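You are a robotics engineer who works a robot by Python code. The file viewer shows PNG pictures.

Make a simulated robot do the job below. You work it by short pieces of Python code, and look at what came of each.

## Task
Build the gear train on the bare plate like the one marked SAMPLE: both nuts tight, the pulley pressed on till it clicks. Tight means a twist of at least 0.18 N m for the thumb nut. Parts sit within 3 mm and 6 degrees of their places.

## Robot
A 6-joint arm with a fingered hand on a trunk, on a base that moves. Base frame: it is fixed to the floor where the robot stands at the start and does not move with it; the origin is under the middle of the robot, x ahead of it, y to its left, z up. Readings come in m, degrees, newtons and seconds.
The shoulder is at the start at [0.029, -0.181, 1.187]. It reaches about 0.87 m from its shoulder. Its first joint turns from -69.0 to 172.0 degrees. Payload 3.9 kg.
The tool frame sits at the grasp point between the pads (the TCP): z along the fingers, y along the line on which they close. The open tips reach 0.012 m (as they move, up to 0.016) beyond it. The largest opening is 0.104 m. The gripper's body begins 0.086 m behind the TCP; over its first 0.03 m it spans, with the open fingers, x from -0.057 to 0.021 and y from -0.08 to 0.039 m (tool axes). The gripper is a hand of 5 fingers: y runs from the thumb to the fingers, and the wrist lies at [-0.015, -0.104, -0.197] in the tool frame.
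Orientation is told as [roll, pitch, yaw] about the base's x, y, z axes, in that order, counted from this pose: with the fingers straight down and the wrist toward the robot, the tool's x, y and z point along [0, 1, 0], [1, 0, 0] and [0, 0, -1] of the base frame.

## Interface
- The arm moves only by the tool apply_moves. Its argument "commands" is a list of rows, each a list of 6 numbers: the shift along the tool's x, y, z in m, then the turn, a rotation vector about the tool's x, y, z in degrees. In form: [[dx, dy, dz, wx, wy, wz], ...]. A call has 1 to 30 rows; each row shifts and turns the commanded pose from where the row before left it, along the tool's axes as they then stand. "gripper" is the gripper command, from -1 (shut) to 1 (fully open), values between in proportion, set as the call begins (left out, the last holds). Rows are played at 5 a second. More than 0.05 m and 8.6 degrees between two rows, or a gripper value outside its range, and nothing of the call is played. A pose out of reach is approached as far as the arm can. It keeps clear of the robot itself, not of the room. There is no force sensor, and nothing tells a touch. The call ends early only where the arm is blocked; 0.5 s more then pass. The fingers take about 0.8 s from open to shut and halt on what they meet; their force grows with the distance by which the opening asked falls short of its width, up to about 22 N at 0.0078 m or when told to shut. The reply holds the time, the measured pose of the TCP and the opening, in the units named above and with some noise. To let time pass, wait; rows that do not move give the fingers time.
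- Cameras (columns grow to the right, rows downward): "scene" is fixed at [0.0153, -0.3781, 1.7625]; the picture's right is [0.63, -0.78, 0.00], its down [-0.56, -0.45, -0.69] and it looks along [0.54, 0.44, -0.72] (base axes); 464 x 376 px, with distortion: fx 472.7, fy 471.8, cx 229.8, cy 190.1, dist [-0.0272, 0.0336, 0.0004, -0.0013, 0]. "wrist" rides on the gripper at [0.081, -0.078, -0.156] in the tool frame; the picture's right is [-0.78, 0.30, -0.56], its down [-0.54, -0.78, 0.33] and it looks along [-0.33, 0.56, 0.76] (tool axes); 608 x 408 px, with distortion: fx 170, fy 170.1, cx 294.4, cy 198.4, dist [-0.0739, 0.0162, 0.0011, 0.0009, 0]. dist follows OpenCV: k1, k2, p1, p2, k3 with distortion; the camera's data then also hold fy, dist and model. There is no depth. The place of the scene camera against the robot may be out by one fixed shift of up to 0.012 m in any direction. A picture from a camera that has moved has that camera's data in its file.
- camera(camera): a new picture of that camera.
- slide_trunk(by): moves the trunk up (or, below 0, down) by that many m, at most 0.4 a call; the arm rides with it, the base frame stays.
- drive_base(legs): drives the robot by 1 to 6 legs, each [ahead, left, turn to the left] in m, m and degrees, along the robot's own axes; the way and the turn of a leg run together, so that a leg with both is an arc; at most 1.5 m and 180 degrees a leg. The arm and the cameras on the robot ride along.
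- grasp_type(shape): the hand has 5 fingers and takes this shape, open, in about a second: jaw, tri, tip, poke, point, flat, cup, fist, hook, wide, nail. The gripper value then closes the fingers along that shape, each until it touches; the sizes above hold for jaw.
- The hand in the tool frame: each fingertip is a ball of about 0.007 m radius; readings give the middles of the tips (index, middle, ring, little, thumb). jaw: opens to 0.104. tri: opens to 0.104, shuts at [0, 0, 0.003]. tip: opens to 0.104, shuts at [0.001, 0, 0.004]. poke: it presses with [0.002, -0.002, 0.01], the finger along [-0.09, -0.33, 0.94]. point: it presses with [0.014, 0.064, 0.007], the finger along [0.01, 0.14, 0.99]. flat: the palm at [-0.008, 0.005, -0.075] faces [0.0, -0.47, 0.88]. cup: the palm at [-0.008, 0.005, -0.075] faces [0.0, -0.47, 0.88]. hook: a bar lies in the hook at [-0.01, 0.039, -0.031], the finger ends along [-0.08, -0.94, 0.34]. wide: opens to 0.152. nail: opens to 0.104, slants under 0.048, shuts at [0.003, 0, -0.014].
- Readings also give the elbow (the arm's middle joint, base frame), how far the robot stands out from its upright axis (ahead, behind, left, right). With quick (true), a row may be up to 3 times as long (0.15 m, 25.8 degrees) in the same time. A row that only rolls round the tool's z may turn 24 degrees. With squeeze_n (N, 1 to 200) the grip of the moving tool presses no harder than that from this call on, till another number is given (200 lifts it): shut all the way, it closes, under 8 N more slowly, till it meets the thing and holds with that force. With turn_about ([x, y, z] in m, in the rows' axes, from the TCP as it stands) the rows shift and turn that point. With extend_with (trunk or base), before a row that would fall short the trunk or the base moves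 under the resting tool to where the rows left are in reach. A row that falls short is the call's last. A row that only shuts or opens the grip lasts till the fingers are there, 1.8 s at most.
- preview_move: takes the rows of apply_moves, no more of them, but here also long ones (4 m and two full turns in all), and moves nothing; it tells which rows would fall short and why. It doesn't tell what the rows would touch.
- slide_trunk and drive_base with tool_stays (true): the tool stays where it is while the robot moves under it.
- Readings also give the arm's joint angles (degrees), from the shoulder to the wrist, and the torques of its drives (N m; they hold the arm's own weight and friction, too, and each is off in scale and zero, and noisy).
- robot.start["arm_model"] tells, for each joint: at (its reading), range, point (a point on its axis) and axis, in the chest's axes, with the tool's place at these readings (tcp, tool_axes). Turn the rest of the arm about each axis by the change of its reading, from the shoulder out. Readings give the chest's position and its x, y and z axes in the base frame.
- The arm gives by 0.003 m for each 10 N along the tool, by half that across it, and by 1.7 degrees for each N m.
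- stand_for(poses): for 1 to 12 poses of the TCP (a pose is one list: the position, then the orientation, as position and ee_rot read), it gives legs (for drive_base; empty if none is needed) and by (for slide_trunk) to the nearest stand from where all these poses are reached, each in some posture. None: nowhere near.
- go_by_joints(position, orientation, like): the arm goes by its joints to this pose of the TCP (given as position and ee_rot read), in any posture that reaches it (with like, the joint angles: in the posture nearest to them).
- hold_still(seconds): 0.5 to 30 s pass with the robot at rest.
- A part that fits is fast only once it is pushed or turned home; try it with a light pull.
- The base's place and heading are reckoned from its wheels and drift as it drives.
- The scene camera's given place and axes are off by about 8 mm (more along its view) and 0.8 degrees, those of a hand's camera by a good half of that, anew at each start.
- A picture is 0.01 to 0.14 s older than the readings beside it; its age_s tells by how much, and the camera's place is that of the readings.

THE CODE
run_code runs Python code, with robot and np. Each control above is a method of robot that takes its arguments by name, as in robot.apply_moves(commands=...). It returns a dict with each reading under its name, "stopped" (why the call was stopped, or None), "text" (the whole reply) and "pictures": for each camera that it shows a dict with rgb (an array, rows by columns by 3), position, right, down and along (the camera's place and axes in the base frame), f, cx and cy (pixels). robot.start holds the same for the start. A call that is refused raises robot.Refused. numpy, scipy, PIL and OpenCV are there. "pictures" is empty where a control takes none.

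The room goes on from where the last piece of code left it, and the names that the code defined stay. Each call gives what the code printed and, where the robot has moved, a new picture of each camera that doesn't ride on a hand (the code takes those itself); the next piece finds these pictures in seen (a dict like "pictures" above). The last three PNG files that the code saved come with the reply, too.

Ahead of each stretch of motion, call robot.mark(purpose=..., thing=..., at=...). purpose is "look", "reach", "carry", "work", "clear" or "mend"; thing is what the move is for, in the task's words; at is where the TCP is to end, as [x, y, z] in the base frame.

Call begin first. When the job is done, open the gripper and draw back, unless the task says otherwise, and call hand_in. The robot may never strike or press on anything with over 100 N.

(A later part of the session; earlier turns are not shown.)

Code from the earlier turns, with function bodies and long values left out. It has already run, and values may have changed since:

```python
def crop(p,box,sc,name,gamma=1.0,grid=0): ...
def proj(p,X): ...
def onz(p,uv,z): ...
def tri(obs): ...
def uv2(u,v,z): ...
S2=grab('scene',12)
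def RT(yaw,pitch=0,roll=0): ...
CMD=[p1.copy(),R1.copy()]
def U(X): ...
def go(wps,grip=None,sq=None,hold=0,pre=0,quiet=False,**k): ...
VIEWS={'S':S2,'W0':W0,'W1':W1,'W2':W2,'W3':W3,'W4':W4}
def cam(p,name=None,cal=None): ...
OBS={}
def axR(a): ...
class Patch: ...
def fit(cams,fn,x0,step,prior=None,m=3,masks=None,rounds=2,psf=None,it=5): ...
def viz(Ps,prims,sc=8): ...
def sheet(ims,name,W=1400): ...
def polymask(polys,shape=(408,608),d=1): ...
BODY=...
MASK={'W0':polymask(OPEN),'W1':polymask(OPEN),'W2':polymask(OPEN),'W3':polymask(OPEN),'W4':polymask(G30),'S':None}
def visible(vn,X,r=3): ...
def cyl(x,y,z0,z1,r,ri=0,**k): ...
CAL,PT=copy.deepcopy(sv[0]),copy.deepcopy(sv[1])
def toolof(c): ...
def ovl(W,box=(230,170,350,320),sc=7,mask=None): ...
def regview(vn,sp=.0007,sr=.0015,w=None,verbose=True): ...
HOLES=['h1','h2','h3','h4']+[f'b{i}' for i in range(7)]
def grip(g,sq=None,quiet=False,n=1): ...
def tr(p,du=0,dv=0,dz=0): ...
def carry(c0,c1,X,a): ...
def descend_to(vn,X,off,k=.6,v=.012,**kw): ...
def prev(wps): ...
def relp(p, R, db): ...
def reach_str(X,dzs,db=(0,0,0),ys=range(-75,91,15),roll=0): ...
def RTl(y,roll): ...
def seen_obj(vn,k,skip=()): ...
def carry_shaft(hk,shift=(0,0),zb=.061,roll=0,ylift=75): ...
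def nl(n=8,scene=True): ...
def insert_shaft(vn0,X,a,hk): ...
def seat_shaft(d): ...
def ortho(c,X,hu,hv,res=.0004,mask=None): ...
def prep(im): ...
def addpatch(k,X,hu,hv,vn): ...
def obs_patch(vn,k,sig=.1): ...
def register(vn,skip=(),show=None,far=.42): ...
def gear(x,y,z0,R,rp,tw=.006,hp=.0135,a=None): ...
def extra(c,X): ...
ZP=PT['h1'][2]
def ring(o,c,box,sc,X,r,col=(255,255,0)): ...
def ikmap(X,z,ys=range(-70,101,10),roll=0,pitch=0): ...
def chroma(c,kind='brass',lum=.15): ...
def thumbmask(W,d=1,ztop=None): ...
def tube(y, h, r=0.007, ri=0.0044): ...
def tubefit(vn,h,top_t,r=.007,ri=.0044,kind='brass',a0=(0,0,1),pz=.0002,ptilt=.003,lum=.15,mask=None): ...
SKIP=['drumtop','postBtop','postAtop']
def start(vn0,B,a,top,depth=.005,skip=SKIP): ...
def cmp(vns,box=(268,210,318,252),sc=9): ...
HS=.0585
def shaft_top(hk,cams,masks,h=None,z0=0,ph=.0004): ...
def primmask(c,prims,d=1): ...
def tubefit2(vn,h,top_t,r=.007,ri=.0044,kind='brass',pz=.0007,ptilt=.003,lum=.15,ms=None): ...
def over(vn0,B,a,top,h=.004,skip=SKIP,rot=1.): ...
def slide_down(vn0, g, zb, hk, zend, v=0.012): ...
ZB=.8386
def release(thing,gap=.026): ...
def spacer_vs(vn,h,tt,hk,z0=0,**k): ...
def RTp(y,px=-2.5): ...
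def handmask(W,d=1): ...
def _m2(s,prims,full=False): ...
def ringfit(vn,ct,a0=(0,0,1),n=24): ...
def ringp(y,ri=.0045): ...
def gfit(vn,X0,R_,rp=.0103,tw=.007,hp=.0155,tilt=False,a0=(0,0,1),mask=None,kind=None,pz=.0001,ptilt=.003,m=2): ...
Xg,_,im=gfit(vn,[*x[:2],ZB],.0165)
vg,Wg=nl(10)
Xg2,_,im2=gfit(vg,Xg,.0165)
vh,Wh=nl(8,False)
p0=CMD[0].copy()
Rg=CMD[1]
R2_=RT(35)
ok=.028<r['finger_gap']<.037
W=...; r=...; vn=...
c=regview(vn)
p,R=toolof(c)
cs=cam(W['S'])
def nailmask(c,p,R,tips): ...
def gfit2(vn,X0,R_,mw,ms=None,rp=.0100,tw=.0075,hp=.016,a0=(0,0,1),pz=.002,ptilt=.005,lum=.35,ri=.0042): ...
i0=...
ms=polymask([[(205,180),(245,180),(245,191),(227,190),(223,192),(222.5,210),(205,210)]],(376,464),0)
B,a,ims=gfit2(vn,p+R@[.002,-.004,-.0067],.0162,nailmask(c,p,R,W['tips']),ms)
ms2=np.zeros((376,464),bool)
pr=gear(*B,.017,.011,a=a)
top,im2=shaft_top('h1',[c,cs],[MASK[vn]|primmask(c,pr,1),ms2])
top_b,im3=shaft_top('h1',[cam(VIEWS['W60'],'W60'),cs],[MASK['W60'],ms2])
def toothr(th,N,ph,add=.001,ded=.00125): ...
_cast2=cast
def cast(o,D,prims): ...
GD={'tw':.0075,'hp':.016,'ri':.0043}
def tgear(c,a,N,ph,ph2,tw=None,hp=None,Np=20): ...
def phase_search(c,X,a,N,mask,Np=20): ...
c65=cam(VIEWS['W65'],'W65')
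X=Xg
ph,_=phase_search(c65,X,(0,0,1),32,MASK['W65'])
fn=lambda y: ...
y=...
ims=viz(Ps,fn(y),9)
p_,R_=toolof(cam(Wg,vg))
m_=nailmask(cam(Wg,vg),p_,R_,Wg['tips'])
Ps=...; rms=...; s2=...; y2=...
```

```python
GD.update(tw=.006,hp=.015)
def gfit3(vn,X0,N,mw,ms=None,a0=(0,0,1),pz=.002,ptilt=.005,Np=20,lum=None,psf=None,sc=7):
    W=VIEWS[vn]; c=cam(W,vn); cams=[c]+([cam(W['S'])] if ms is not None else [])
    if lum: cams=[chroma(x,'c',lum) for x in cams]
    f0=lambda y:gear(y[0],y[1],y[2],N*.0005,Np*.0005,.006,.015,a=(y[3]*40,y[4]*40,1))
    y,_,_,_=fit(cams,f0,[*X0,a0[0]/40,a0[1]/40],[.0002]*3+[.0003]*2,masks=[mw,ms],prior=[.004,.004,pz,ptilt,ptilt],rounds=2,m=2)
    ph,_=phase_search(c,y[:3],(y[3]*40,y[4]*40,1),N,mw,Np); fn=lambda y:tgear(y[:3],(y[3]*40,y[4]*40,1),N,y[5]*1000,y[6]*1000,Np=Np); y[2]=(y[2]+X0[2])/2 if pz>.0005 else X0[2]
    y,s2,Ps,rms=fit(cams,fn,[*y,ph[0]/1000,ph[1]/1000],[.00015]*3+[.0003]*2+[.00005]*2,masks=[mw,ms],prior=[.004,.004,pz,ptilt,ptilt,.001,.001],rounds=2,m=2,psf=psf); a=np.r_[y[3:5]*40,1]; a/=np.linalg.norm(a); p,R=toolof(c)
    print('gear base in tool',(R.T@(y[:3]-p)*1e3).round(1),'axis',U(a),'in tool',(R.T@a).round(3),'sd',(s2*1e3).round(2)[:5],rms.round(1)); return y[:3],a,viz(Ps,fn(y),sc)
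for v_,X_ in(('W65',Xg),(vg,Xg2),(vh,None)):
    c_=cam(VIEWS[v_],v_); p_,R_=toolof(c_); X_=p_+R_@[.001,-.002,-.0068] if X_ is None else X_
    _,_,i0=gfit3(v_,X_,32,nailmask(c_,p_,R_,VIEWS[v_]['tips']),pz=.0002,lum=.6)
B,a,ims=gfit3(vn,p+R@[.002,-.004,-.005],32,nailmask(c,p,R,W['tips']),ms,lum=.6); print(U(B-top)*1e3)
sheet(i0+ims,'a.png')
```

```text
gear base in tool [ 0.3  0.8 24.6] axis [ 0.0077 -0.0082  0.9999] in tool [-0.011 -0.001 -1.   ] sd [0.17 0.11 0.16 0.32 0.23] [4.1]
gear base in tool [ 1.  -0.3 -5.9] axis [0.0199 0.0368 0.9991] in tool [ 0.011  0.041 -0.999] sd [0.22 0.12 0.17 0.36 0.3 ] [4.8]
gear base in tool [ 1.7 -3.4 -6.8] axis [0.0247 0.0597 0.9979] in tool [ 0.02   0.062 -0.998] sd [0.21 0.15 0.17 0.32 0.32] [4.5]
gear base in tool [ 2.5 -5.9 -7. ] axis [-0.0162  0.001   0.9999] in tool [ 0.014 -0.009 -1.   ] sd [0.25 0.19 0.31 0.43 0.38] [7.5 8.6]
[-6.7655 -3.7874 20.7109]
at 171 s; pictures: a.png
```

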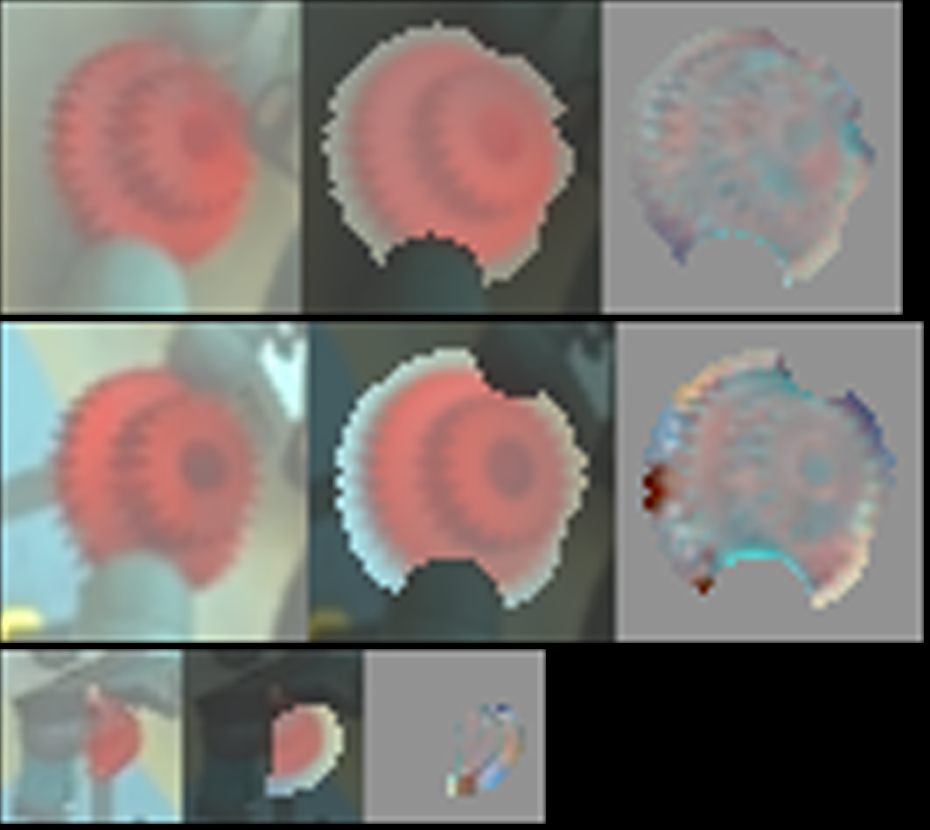

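```python
HOLES[:]=[k for k in HOLES]; SK2=SKIP+['b5']
B=p+R@np.array([.0024,-.0056,-.0065]); a=np.array([0,0,1.]); bt=R.T@(B-p)
def gchk(v,bt,N,maskf,pz=.0002,**k):
    c_=cam(VIEWS[v],v); p_,R_=toolof(c_); return gfit3(v,p_+R_@bt,N,maskf(c_,p_,R_,VIEWS[v]['tips']),pz=pz,lum=.6,**k)
v0=vn; v1,B1,a1=over(v0,B,a,top,h=.004,skip=SK2); B1f,a1f,ims=gchk(v1,bt,32,nailmask); print(U(B1f-top)*1e3)
if np.linalg.norm(B1f-B1)<.0013:
    v2,B2,a2=start(v1,(B1+B1f)/2,a1,top,depth=.005,skip=SK2); B2f,a2f,ims=gchk(v2,bt,32,nailmask); sheet(cmp([v0,v1,v2],(272,205,322,255)),'a.png')
else: sheet(cmp([v0,v1],(272,205,322,255))+ims,'a.png')
```

```text
t 172.7 uvz [0.5455 0.3524 0.909 ] rpy [0.2, -0.2, 12.8] err mm [ 1.6 -0.1  1. ] deg [ 0.28 -0.05  0.  ] gap 0.0255 q [-3.8, 32.6, 0.0, 113.6, 45.6, -70.6, -18.7] 
W69 tips [[2.6, 15.7, -14.1], [-8.3, -2.0, -57.6], [2.1, -25.4, -15.1]]
W69 n 5 rms 0.15 [] true tool [0.5445 0.3526 0.9078] vs cam [-0.3 -1.4  0.6] vs reading [-1.   0.2 -1.2] vs cmd [ 0.6  0.1 -0.2]
pred vs top [1.28 0.11 3.64] [0.0012 0.0019 1.    ]
gear base in tool [ 2.3 -5.3 -6.5] axis [-0.0411 -0.0437  0.9982] in tool [-0.01  -0.057 -0.998] sd [0.2  0.17 0.18 0.39 0.36] [6.9]
[1.534  0.2053 3.5913]
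t 174.1 uvz [0.542  0.3522 0.8994] rpy [0.2, -0.3, 12.8] err mm [-0.5 -0.1 -0. ] deg [ 0.34 -0.13  0.  ] gap 0.0255 q [-4.3, 31.9, 0.0, 112.7, 45.2, -69.7, -19.7] 
W70 tips [[2.6, 15.7, -14.1], [-8.3, -2.0, -57.6], [2.1, -25.4, -15.1]]
W70 n 5 rms 0.06 [] true tool [0.5426 0.3525 0.9   ] vs cam [-0.5  0.6 -0.4] vs reading [0.6 0.3 0.6] vs cmd [0.1 0.2 0.6]
pred vs top [-0.48  0.06 -4.19] [ 0.0005 -0.0013  1.    ]
gear base in tool [ 2.8 -5.7 -6.5] axis [-0.0077 -0.057   0.9983] in tool [-0.037 -0.035 -0.999] sd [0.17 0.14 0.17 0.3  0.29] [6.4]
at 174 s; pictures: scene, a.png
```

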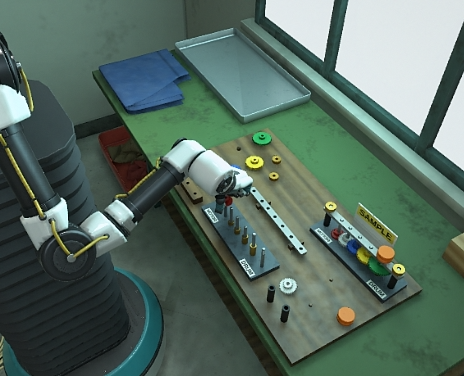

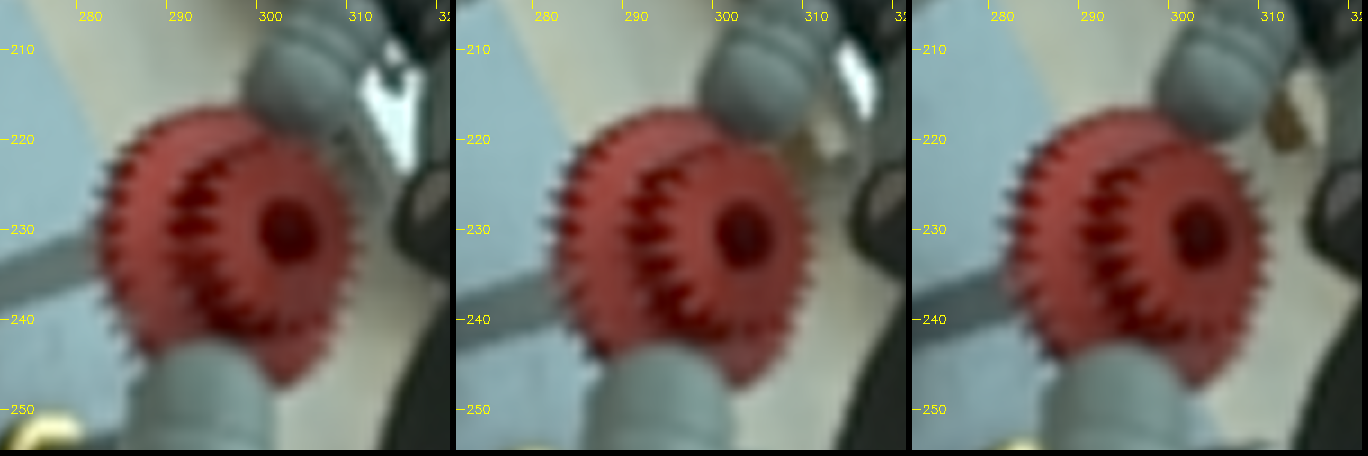

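```python
SKIP=SK2
vn=slide_down(v2,B2+[0,0,.005],B2[2],'h1',ZP+.001,v=.01); W=VIEWS[vn]; Bp,ap=carry(cam(VIEWS[v2],v2),cam(W,vn),B2,a2); print(U(Bp-PT['h1'])*1e3,W['tq'])
sheet([ovl(W,(255,190,345,280),9)],'a.png')
```

```text
off axis [0.1 0. ] down 53.3
t 176.1 uvz [0.543  0.3528 0.8481] rpy [0.1, -0.2, 12.8] err mm [0.6 0.5 2. ] deg [ 0.2  -0.11  0.  ] gap 0.0256 q [-4.2, 26.6, 0.0, 104.6, 43.0, -65.2, -27.1] 
W71 tips [[2.6, 15.7, -14.1], [-8.3, -2.0, -57.6], [1.4, -25.3, -15.2]]
W71 n 3 rms 0.02 [] true tool [0.5421 0.3532 0.8476] vs cam [-0.3  0.6  0.2] vs reading [-0.9  0.4 -0.5] vs cmd [-0.3  0.9  1.5]
[-0.4053  0.7304  1.8519] [4.44, 5.71, 1.86, 5.37, -0.64, 0.72, 0.06]
at 176 s; pictures: scene, a.png
```

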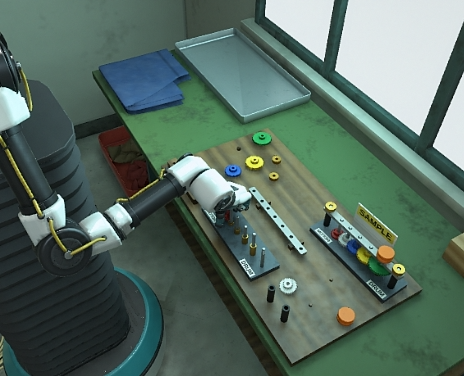

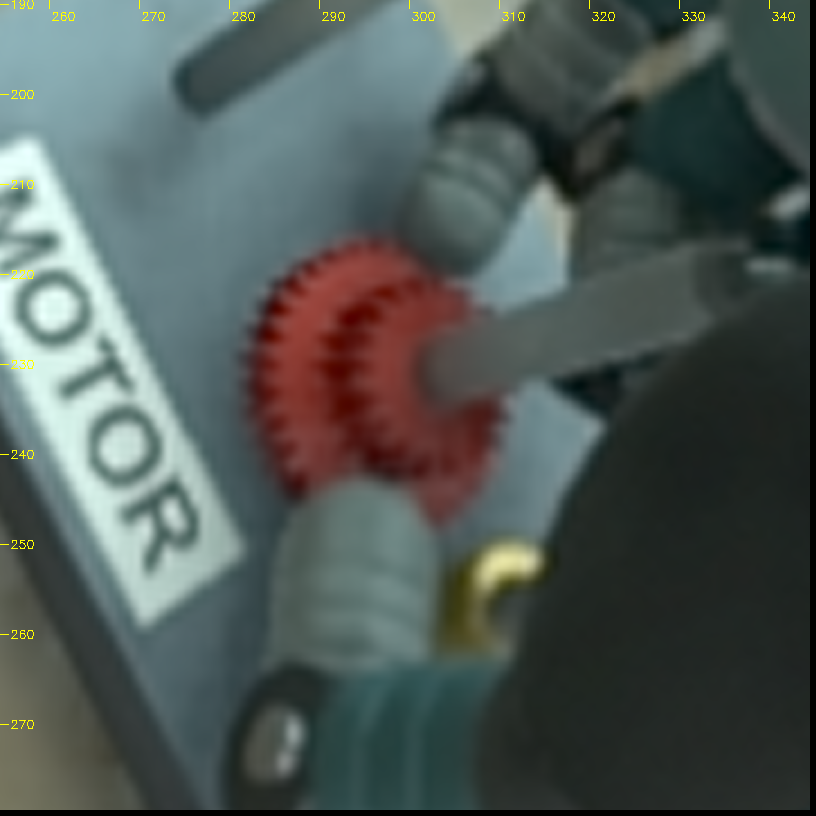

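```python
release('red gear',.047)
robot.mark(purpose='reach',thing='white gear',at=np.r_[PT['white'][:2],.832].tolist())
Rg=RT(-35); pt=np.r_[PT['white'][:2],ZB+.0062]-Rg@np.array([.002,-.001,-.014])
r=go([(np.r_[CMD[0][:2],.93],CMD[1],.02),(uv2(.575,.28,.937),RT(15)),(uv2(.575,.14,.93),RT(-25)),(tr(pt,dz=.06),Rg,.03),(tr(pt,dz=.026),Rg,.015)])
vn,W=nl(12); print(r['fingertips']); c=register(vn,skip=SKIP+['sl1','sl2']); p,R=toolof(c)
Xg,_,im=gfit3(vn,np.r_[PT['white'][:2],ZB],38,nailmask(c,p,R,W['tips']),pz=.0001,ptilt=.002)
sheet([ovl(W,(215,170,365,320),6)]+im,'a.png')
```

```text
t 181.6 uvz [0.561  0.1044 0.8578] rpy [-0.1, 0.2, -57.1] err mm [ 0.5 -0.4  1. ] deg [0.03 0.22 0.1 ] gap 0.0477 q [-2.7, 41.2, 0.0, 84.6, 16.1, -54.4, 44.6] 
W72 tips [[1.2, 31.4, -13.5], [-7.4, -3.1, -47.5], [0.6, -32.6, -13.5]]
[[0.0012, 0.0314, -0.0135], [-0.0074, -0.0031, -0.0475], [-0.0249, -0.0066, -0.0546], [-0.0362, -0.0084, -0.0615], [0.0006, -0.0326, -0.0135]]
W72 n 5 rms 0.19 [('b6', [-0.5, -0.2])] true tool [0.5611 0.1046 0.8578] vs cam [-0.8  0.3  1. ] vs reading [0.1 0.2 0. ] vs cmd [ 0.5 -0.3  1. ]
gear base in tool [ 1.1  1.6 19.2] axis [-0.2033  0.063   0.9771] in tool [-0.066 -0.204 -0.977] sd [0.08 0.1  0.09 0.19 0.19] [9.4]
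at 182 s; pictures: scene, a.png
```

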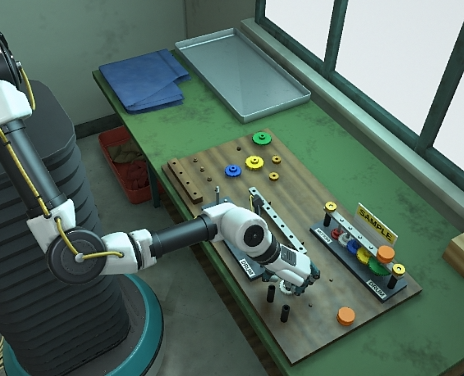

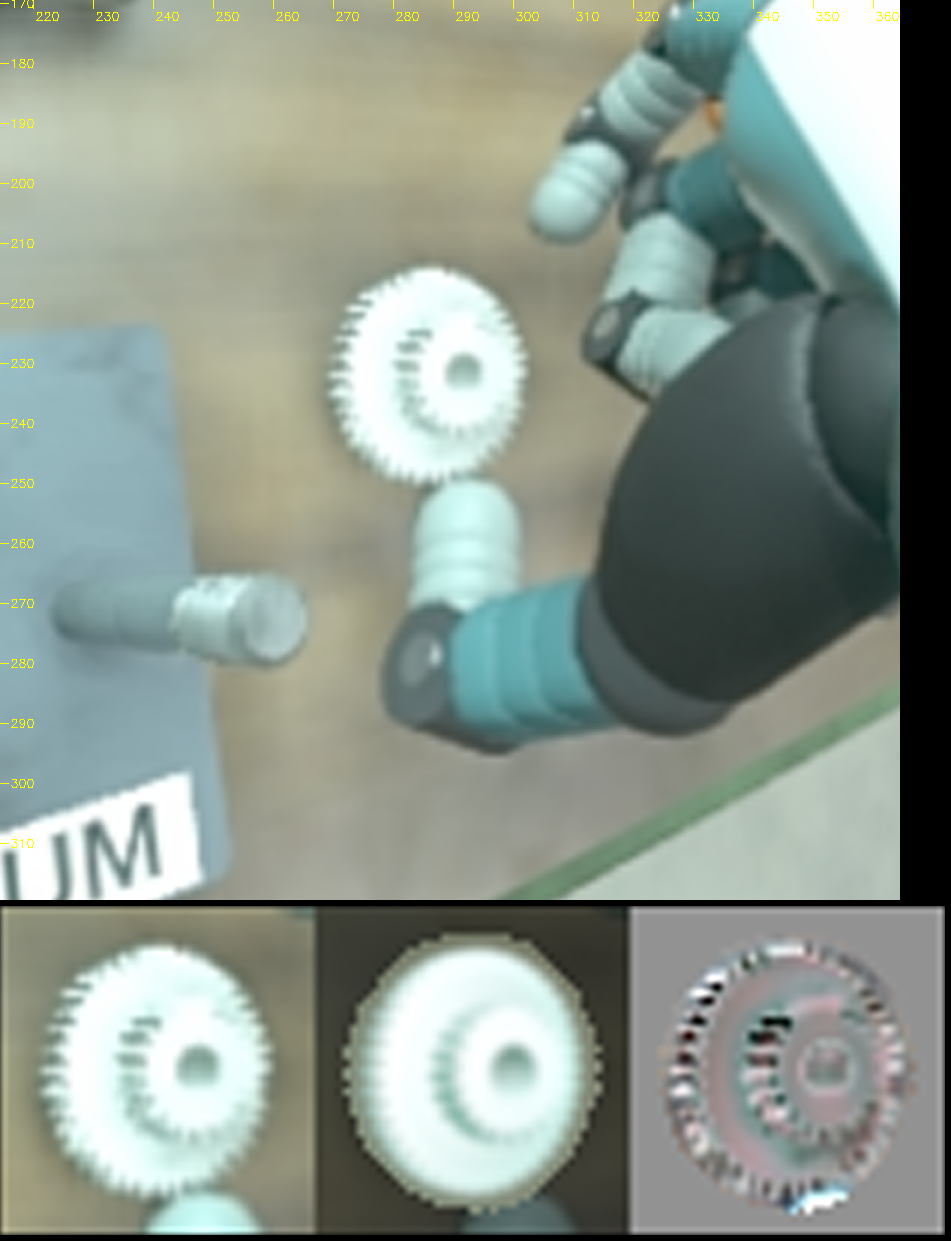

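```python
for vs in(['W3','W41','W72','S'],['W3','W41','W48','W72']):
    vs=[v for v in vs if visible(v,PT['white'],3)]; cs_=[cam(VIEWS[v],v) for v in vs]; fn=lambda y:gear(y[0],y[1],y[2],y[5],y[6],.006,.015,a=(y[3]*40,y[4]*40,1))
    y,s2,Ps,rms=fit(cs_,fn,[*PT['white'][:2],ZB+.001,0,0,.0193,.0103],[.0002]*3+[.0003]*2+[.0002]*2,masks=[MASK.get(v) for v in vs],prior=.004,rounds=3,m=2); print(vs,U(y[:3]),(y[2]-ZB)*1e3,U(np.r_[y[3:5]*40,1]),y[5:]*1e3,s2*1e3,rms)
ims=viz(Ps,fn(y),5); W41=VIEWS['W41']; print(U(onz(cam(W41,'W41'),(314,289.5),ZB+.002)[0]))
o=crop(W,(262,208,308,256),16,None,2.5,10)
sheet(ims+[o],'a.png')
```

```text
['W3', 'W41', 'W72', 'S'] [0.5627 0.1065 0.8411] 2.48377147643708 [-0.1629  0.025   1.    ] [19.4269 10.3656] [0.0597 0.0685 0.0881 0.1211 0.1193 0.049  0.0815] [ 9.2399 10.5721 10.8455 12.4535]
['W3', 'W41', 'W48', 'W72'] [0.5626 0.1064 0.8411] 2.5235882084647665 [-0.1545  0.0269  1.    ] [19.3174 10.512 ] [0.0501 0.0519 0.0758 0.1109 0.1085 0.0393 0.0748] [ 9.205  10.6475 12.1797 11.2276]
[0.5834 0.1023 0.8406]
at 182 s; pictures: a.png
```

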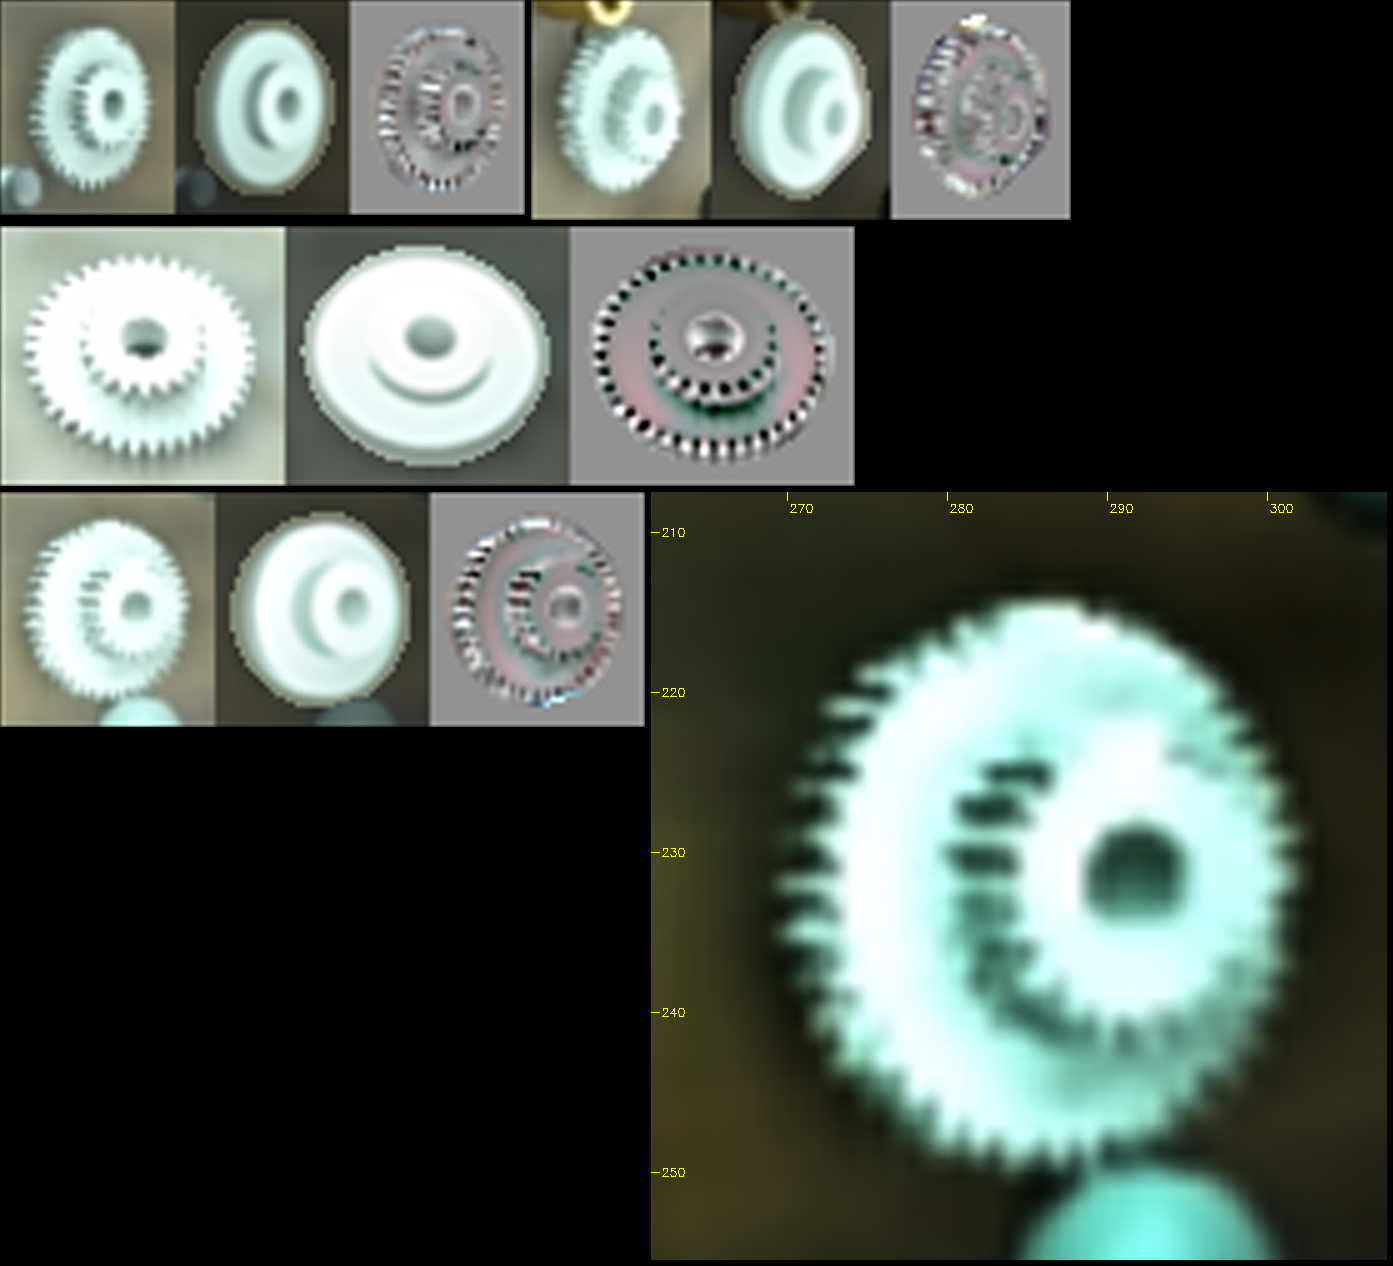

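```python
Xw=y[:3].copy(); aw=np.r_[y[3:5]*40,1]; aw/=np.linalg.norm(aw)
Rg=axR(aw)@RT(-35); pt=Xw-Rg@np.array([.0018,-.0008,-.0066])
r=go([(pt+aw*.014,Rg,.008),(pt,Rg,.005)],w=4)
vg,Wg=nl(10); c=register(vg,skip=SKIP+['sl1','sl2']); p,R=toolof(c); print('map',R.T@(Xw-p)*1e3,Wg['tq'],W['tq'])
Xs,as_,im=gfit3(vg,Xw,38,nailmask(c,p,R,Wg['tips']),a0=aw,pz=.0001,ptilt=.0002)
sheet([ovl(Wg,(265,190,335,280),8)]+im,'a.png')
```

```text
t 183.3 uvz [0.5643 0.1036 0.8353] rpy [4.1, -8.2, -57.5] err mm [ 1.  -0.7  0.7] deg [ 0.16 -0.28  0.01] gap 0.0473 q [-6.8, 38.6, 0.0, 81.0, 6.9, -39.2, 52.9] 
W73 tips [[1.2, 31.4, -13.5], [-7.4, -3.1, -47.5], [0.5, -31.3, -14.3]]
W73 n 5 rms 0.15 [] true tool [0.5637 0.1041 0.8367] vs cam [ 0.5  0.3 -0.3] vs reading [-0.6  0.5  1.4] vs cmd [ 0.5 -0.2  2.1]
map [ 1.6312 -1.5815 -4.6   ] [4.75, 10.22, 1.72, 3.82, -1.11, 0.44, -0.06] [5.72, 11.25, 1.85, 4.53, -1.7, 0.72, 0.04]
gear base in tool [ 2.1 -1.7 -4.6] axis [-0.1778  0.0213  0.9838] in tool [-0.014 -0.015 -1.   ] sd [0.1  0.15 0.1  0.15 0.16] [17.3]
at 183 s; pictures: scene, a.png
```

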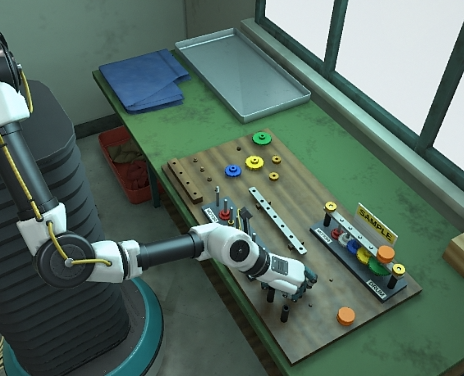

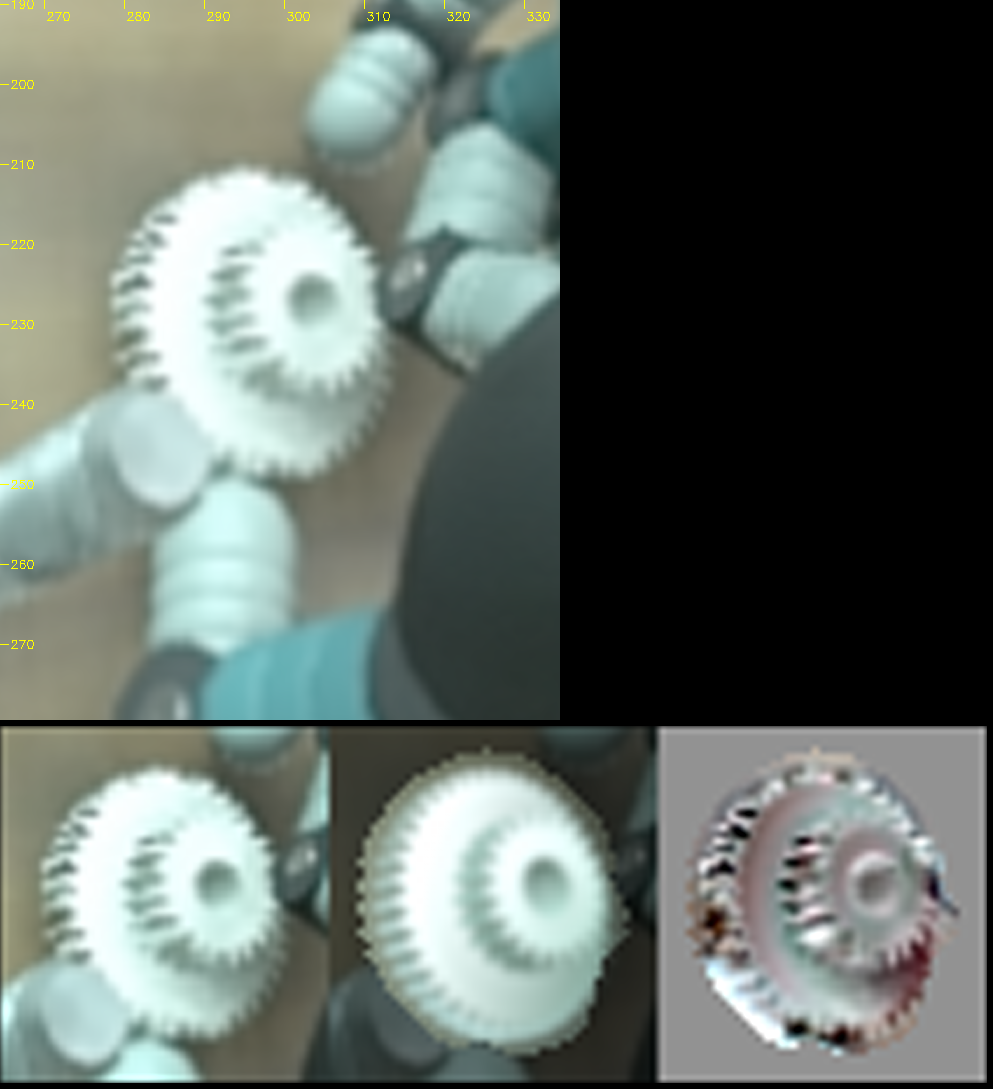

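```python
r=grip(-1,5); vh,Wh=nl(10); c=register(vh,skip=SKIP+['sl1','sl2']); p,R=toolof(c); print(Wh['tq'],'map',R.T@(Xw-p)*1e3)
sheet([ovl(Wg,(270,195,330,270),9),ovl(Wh,(270,195,330,270),9)],'a.png')
```

```text
t 184.9 uvz [0.5622 0.1042 0.8352] rpy [4.1, -8.2, -57.5] err mm [-1.1 -0.1  0.6] deg [ 0.16 -0.28  0.01] gap 0.0313 q [-6.8, 38.5, 0.0, 80.8, 6.8, -39.1, 52.9] 
W74 tips [[2.0, 22.0, -14.1], [-7.9, -3.4, -52.6], [1.7, -25.2, -14.6]]
W74 n 5 rms 0.13 [] true tool [0.5636 0.104  0.8356] vs cam [-0.5  0.8  0.3] vs reading [ 1.4 -0.2  0.4] vs cmd [ 0.4 -0.3  1. ]
[4.5, 11.57, 1.65, 4.36, -1.29, 0.71, -0.01] map [ 1.7967 -1.397  -5.6296]
at 185 s; pictures: scene, a.png
```

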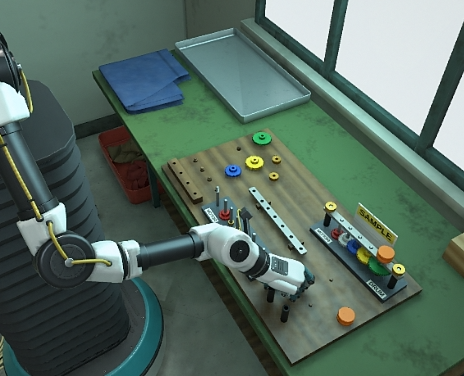

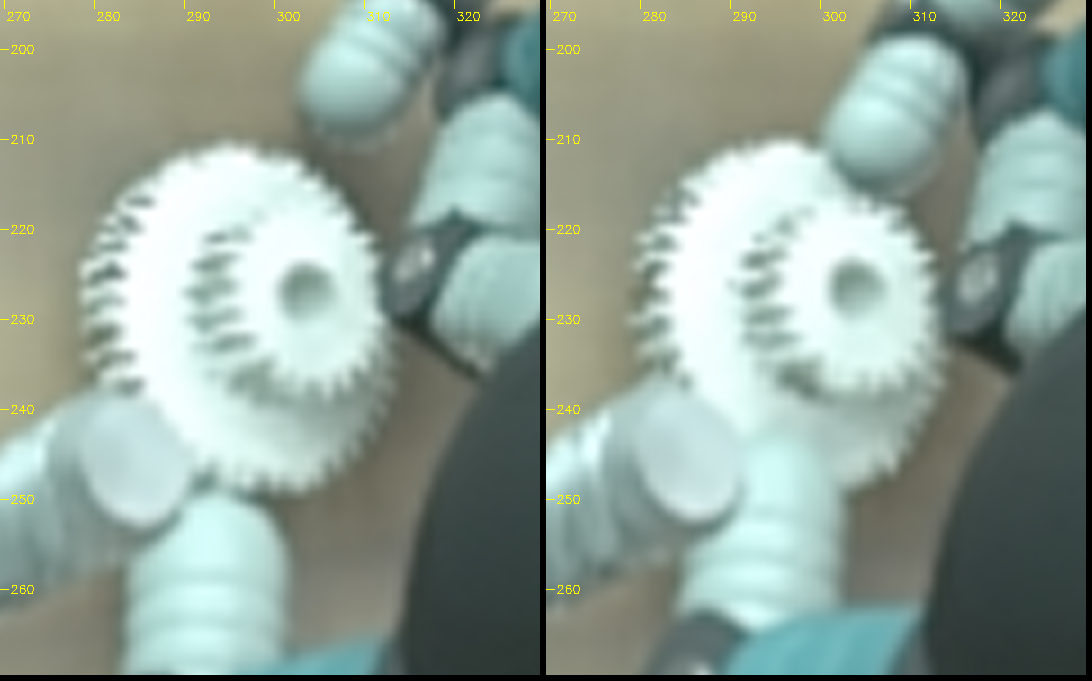

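```python
p0=CMD[0].copy(); Rg=CMD[1]; R2_=RT(32)
robot.mark(purpose='carry',thing='white gear',at=tr(PT['h2'],dz=.002).tolist())
pt=tr(PT['h2'],dz=HS+.02)-R2_@np.array([.002,-.0018,-.0056])
r=go([(tr(p0,dz=.024),Rg,.008),(tr(p0,.012,0,.09),RT(-30),.025),(uv2(.60,.2,.934),RT(-2),.03),(uv2(.575,.31,.93),RT(25),.03),(pt,R2_,.02)])
vn,W=nl(12); c=register(vn,skip=SKIP); p,R=toolof(c); u=proj(cam(S2),p)[0].astype(int)
sheet([ovl(W,(250,190,335,275),8),crop(W['S'],(u[0]-20,u[1]-16,u[0]+20,u[1]+30),14,None,.7,10)],'a.png')
```

```text
t 188.8 uvz [0.5394 0.321  0.9273] rpy [-0.1, 0.2, 9.8] err mm [ 0.4 -0.6  2.2] deg [-0.19  0.12  0.  ] gap 0.0304 q [-6.7, 41.8, 0.0, 115.3, 49.8, -65.9, -12.2] 
W75 tips [[1.9, 21.9, -12.9], [-8.5, -3.1, -56.8], [2.5, -24.3, -15.4]]
W75 n 6 rms 0.22 [('b6', [-0.0, -0.7])] true tool [0.5408 0.3216 0.9264] vs cam [0.5 0.1 0.1] vs reading [ 1.4  0.6 -0.9] vs cmd [ 1.7 -0.1  1.2]
at 189 s; pictures: scene, a.png
```

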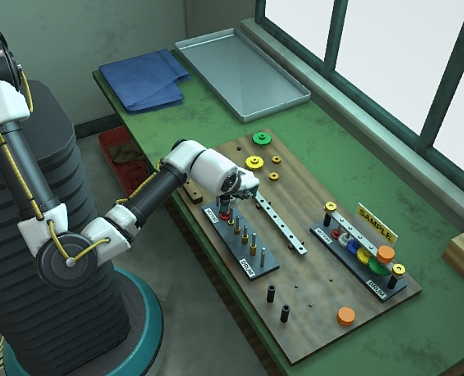

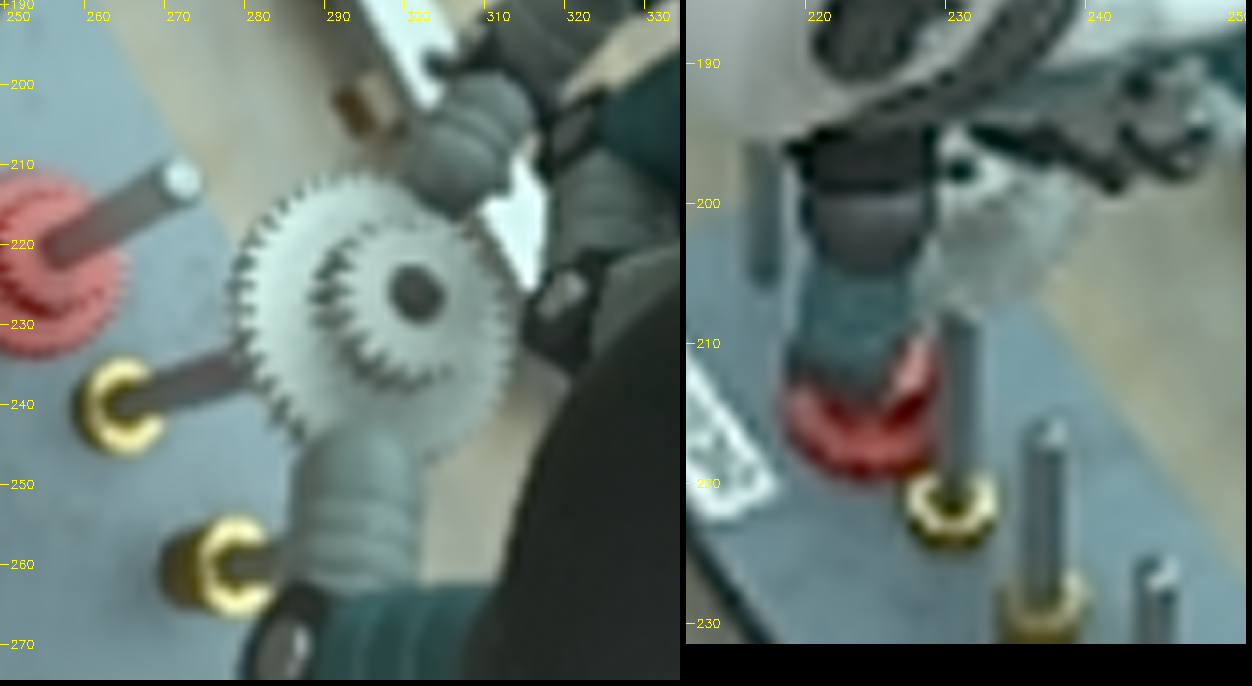

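```python
OBS.pop((vn,'b6'),None); c=regview(vn); p,R=toolof(c); cs=cam(W['S'])
mw=nailmask(c,p,R,W['tips'])|polymask([[(309,208),(320,208),(320,226),(314,226)],[(268,231),(279,229),(281,238),(268,242)]],d=0)
for pz,z in((.0002,-.0056),(.002,-.0056)):
    B,a,ims=gfit3(vn,p+R@[.002,-.002,z],38,mw,pz=pz); print('bore in scene',proj(cs,B+a*.015),'wrist',proj(c,B+a*.015))
Xb,e=tri([(c,np.array([301.2,225.8])),(cs,np.array([230.7,197.2]))]); print('bore top tool',R.T@(Xb-p)*1e3,e)
ms2=np.zeros((376,464),bool); ms2[:209]=True; ms2[:221,:229]=True; ms2[219:]=True; pr=gear(*B,.020,.011,.006,.015,a=a); mr=primmask(c,[cyl(*PT['h2'][:2],ZP,ZP+.0075,.007)],1)
top,im2=shaft_top('h2',[c,cs],[MASK[vn]|primmask(c,pr,1)|mr,ms2]); print(U(B-top)*1e3)
sheet(ims+im2+[crop(Wh['S'],(212,195,245,230),12,None,.7,10)],'a.png')
```

```text
W75 n 5 rms 0.03 [] true tool [0.5408 0.3215 0.9263] vs cam [0.5 0.1 0.1] vs reading [ 1.4  0.5 -1. ] vs cmd [ 1.7 -0.1  1.2]
gear base in tool [ 3.5 -4.9 -5.7] axis [0.0591 0.176  0.9826] in tool [ 0.118  0.141 -0.983] sd [0.17 0.16 0.16 0.24 0.27] [13.2]
bore in scene [[230.2533 196.9859]] wrist [[301.4144 226.6369]]
gear base in tool [ 2.8 -4.2 -4.8] axis [0.0431 0.1831 0.9821] in tool [ 0.132  0.131 -0.983] sd [0.2  0.17 0.25 0.24 0.31] [13.2]
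bore in scene [[230.5395 197.1515]] wrist [[301.3985 226.5244]]
bore top tool [  4.8198  -1.2626 -18.6473] [array([-0.0841,  0.0831]), array([ 0.0284, -0.0408])]
h2 foot [-0.1  0.3] top [-0.6 -0.  58.5] sd [0.22 0.2  0.32 0.32 0.39] rms [3.2 3.5]
[-0.1273 -0.5942 20.4989]
at 189 s; pictures: a.png
```

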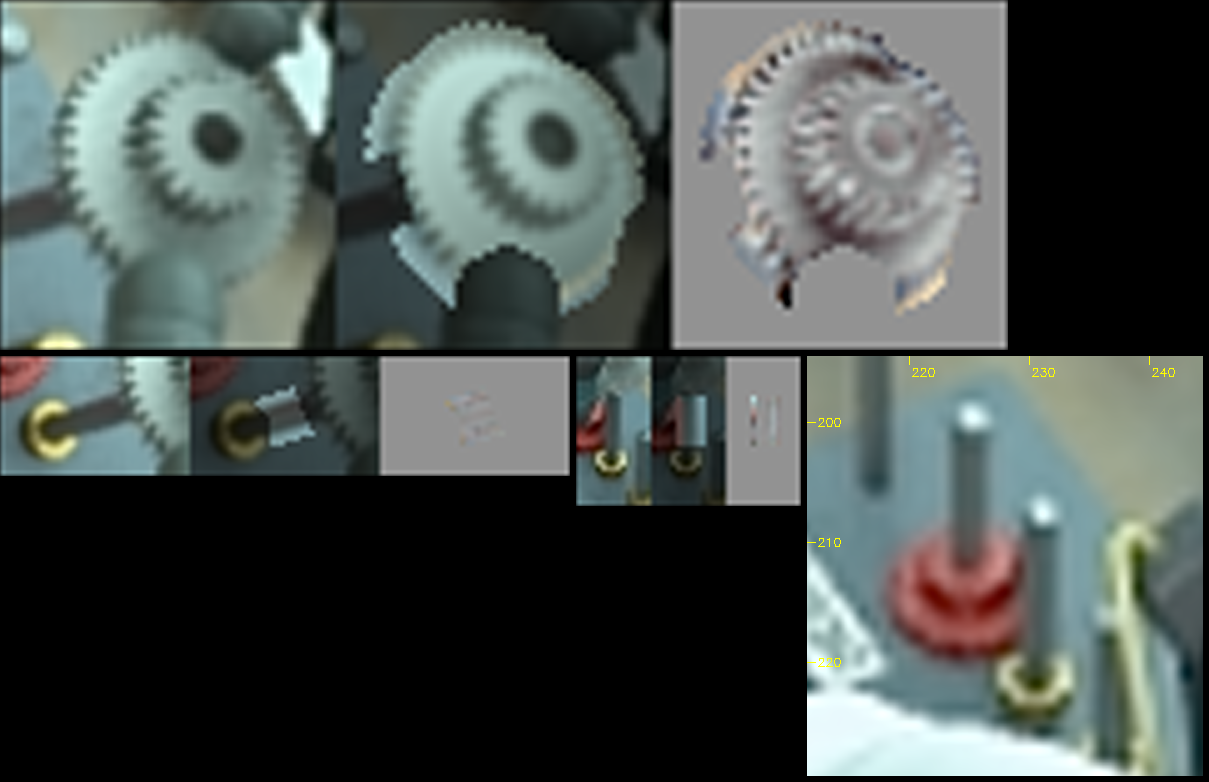

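```python
from PIL import Image
W=VIEWS[vn]
Image.fromarray(np.clip(W['rgb'],0,255).astype(np.uint8)).resize((1216,816),Image.LANCZOS).save('a.png')
Image.fromarray(np.clip(W['S']['rgb'],0,255).astype(np.uint8)).resize((1392,1128),Image.LANCZOS).save('b.png')
```

```text
at 189 s; pictures: a.png, b.png
```

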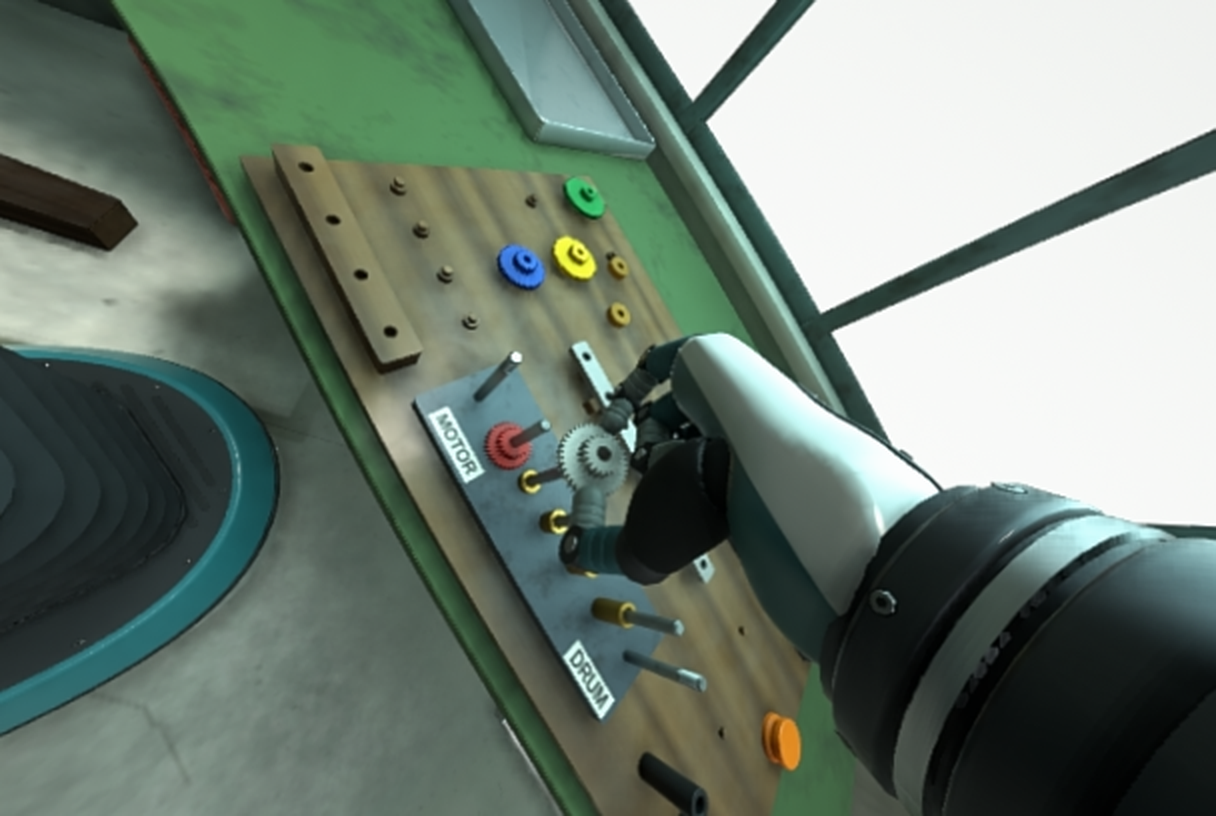

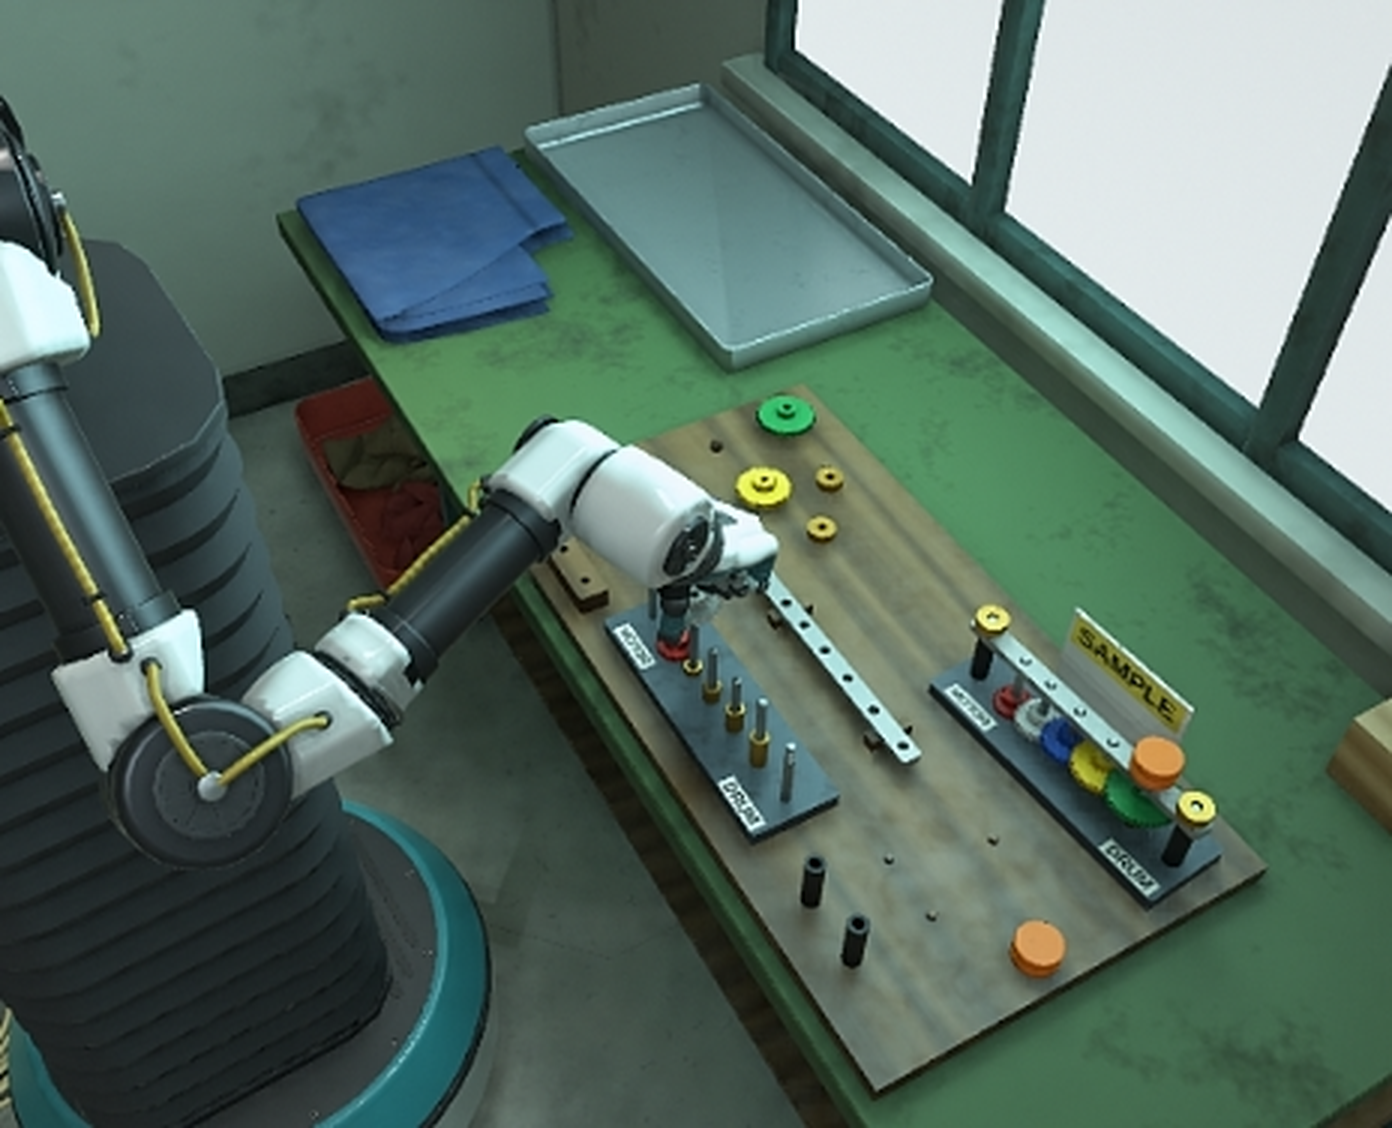

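```python
print((W['tips']*1e3).round(1))
c=cam(W,vn); p,R=toolof(c)
sheet([ovl(W,(255,175,345,300),9),crop(W['S'],(195,170,275,250),9,None,.7,10)],'a.png',1700)
# shafts in the tool frame at the seated pose for a levelled gear
for rot in (1,.5,0):
    at=R.T@a; bt=R.T@(B-p)
    aa=a*rot+np.array([0,0,1.])*(1-rot); aa/=np.linalg.norm(aa)
    Rr=axR((0,0,1))@axR(aa).T; Rn=Rr@R; Bg=tr(PT['h2'],dz=.0075); pn=Bg-Rn@bt
    print('rot',rot)
    for k in ['h1','h2','h3','h4']:
        print(k,[ (Rn.T@(tr(PT[k],dz=h)-pn)*1e3).round(0).tolist() for h in (.02,.04,.0585)])
```

```text
[[  1.9  21.9 -12.9]
 [ -8.5  -3.1 -56.8]
 [-24.7  -5.3 -63.5]
 [-36.9  -5.9 -69. ]
 [  2.5 -24.3 -15.4]]
rot 1
h1 [[29.0, 13.0, -12.0], [31.0, 15.0, -32.0], [34.0, 18.0, -50.0]]
h2 [[4.0, -3.0, -17.0], [7.0, 0.0, -37.0], [10.0, 2.0, -55.0]]
h3 [[-22.0, -19.0, -23.0], [-19.0, -17.0, -43.0], [-17.0, -14.0, -61.0]]
h4 [[-51.0, -38.0, -29.0], [-48.0, -35.0, -49.0], [-46.0, -32.0, -67.0]]
rot 0.5
h1 [[28.0, 12.0, -15.0], [29.0, 13.0, -35.0], [31.0, 14.0, -53.0]]
h2 [[4.0, -3.0, -17.0], [5.0, -2.0, -37.0], [6.0, -1.0, -56.0]]
h3 [[-23.0, -20.0, -20.0], [-22.0, -19.0, -40.0], [-21.0, -18.0, -58.0]]
h4 [[-53.0, -39.0, -23.0], [-51.0, -38.0, -43.0], [-50.0, -36.0, -62.0]]
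rot 0
h1 [[27.0, 11.0, -17.0], [27.0, 11.0, -37.0], [27.0, 11.0, -56.0]]
h2 [[3.0, -4.0, -17.0], [3.0, -4.0, -37.0], [3.0, -4.0, -56.0]]
h3 [[-24.0, -21.0, -17.0], [-24.0, -21.0, -37.0], [-24.0, -21.0, -56.0]]
h4 [[-54.0, -40.0, -17.0], [-54.0, -40.0, -37.0], [-54.0, -40.0, -56.0]]
at 189 s; pictures: a.png
```

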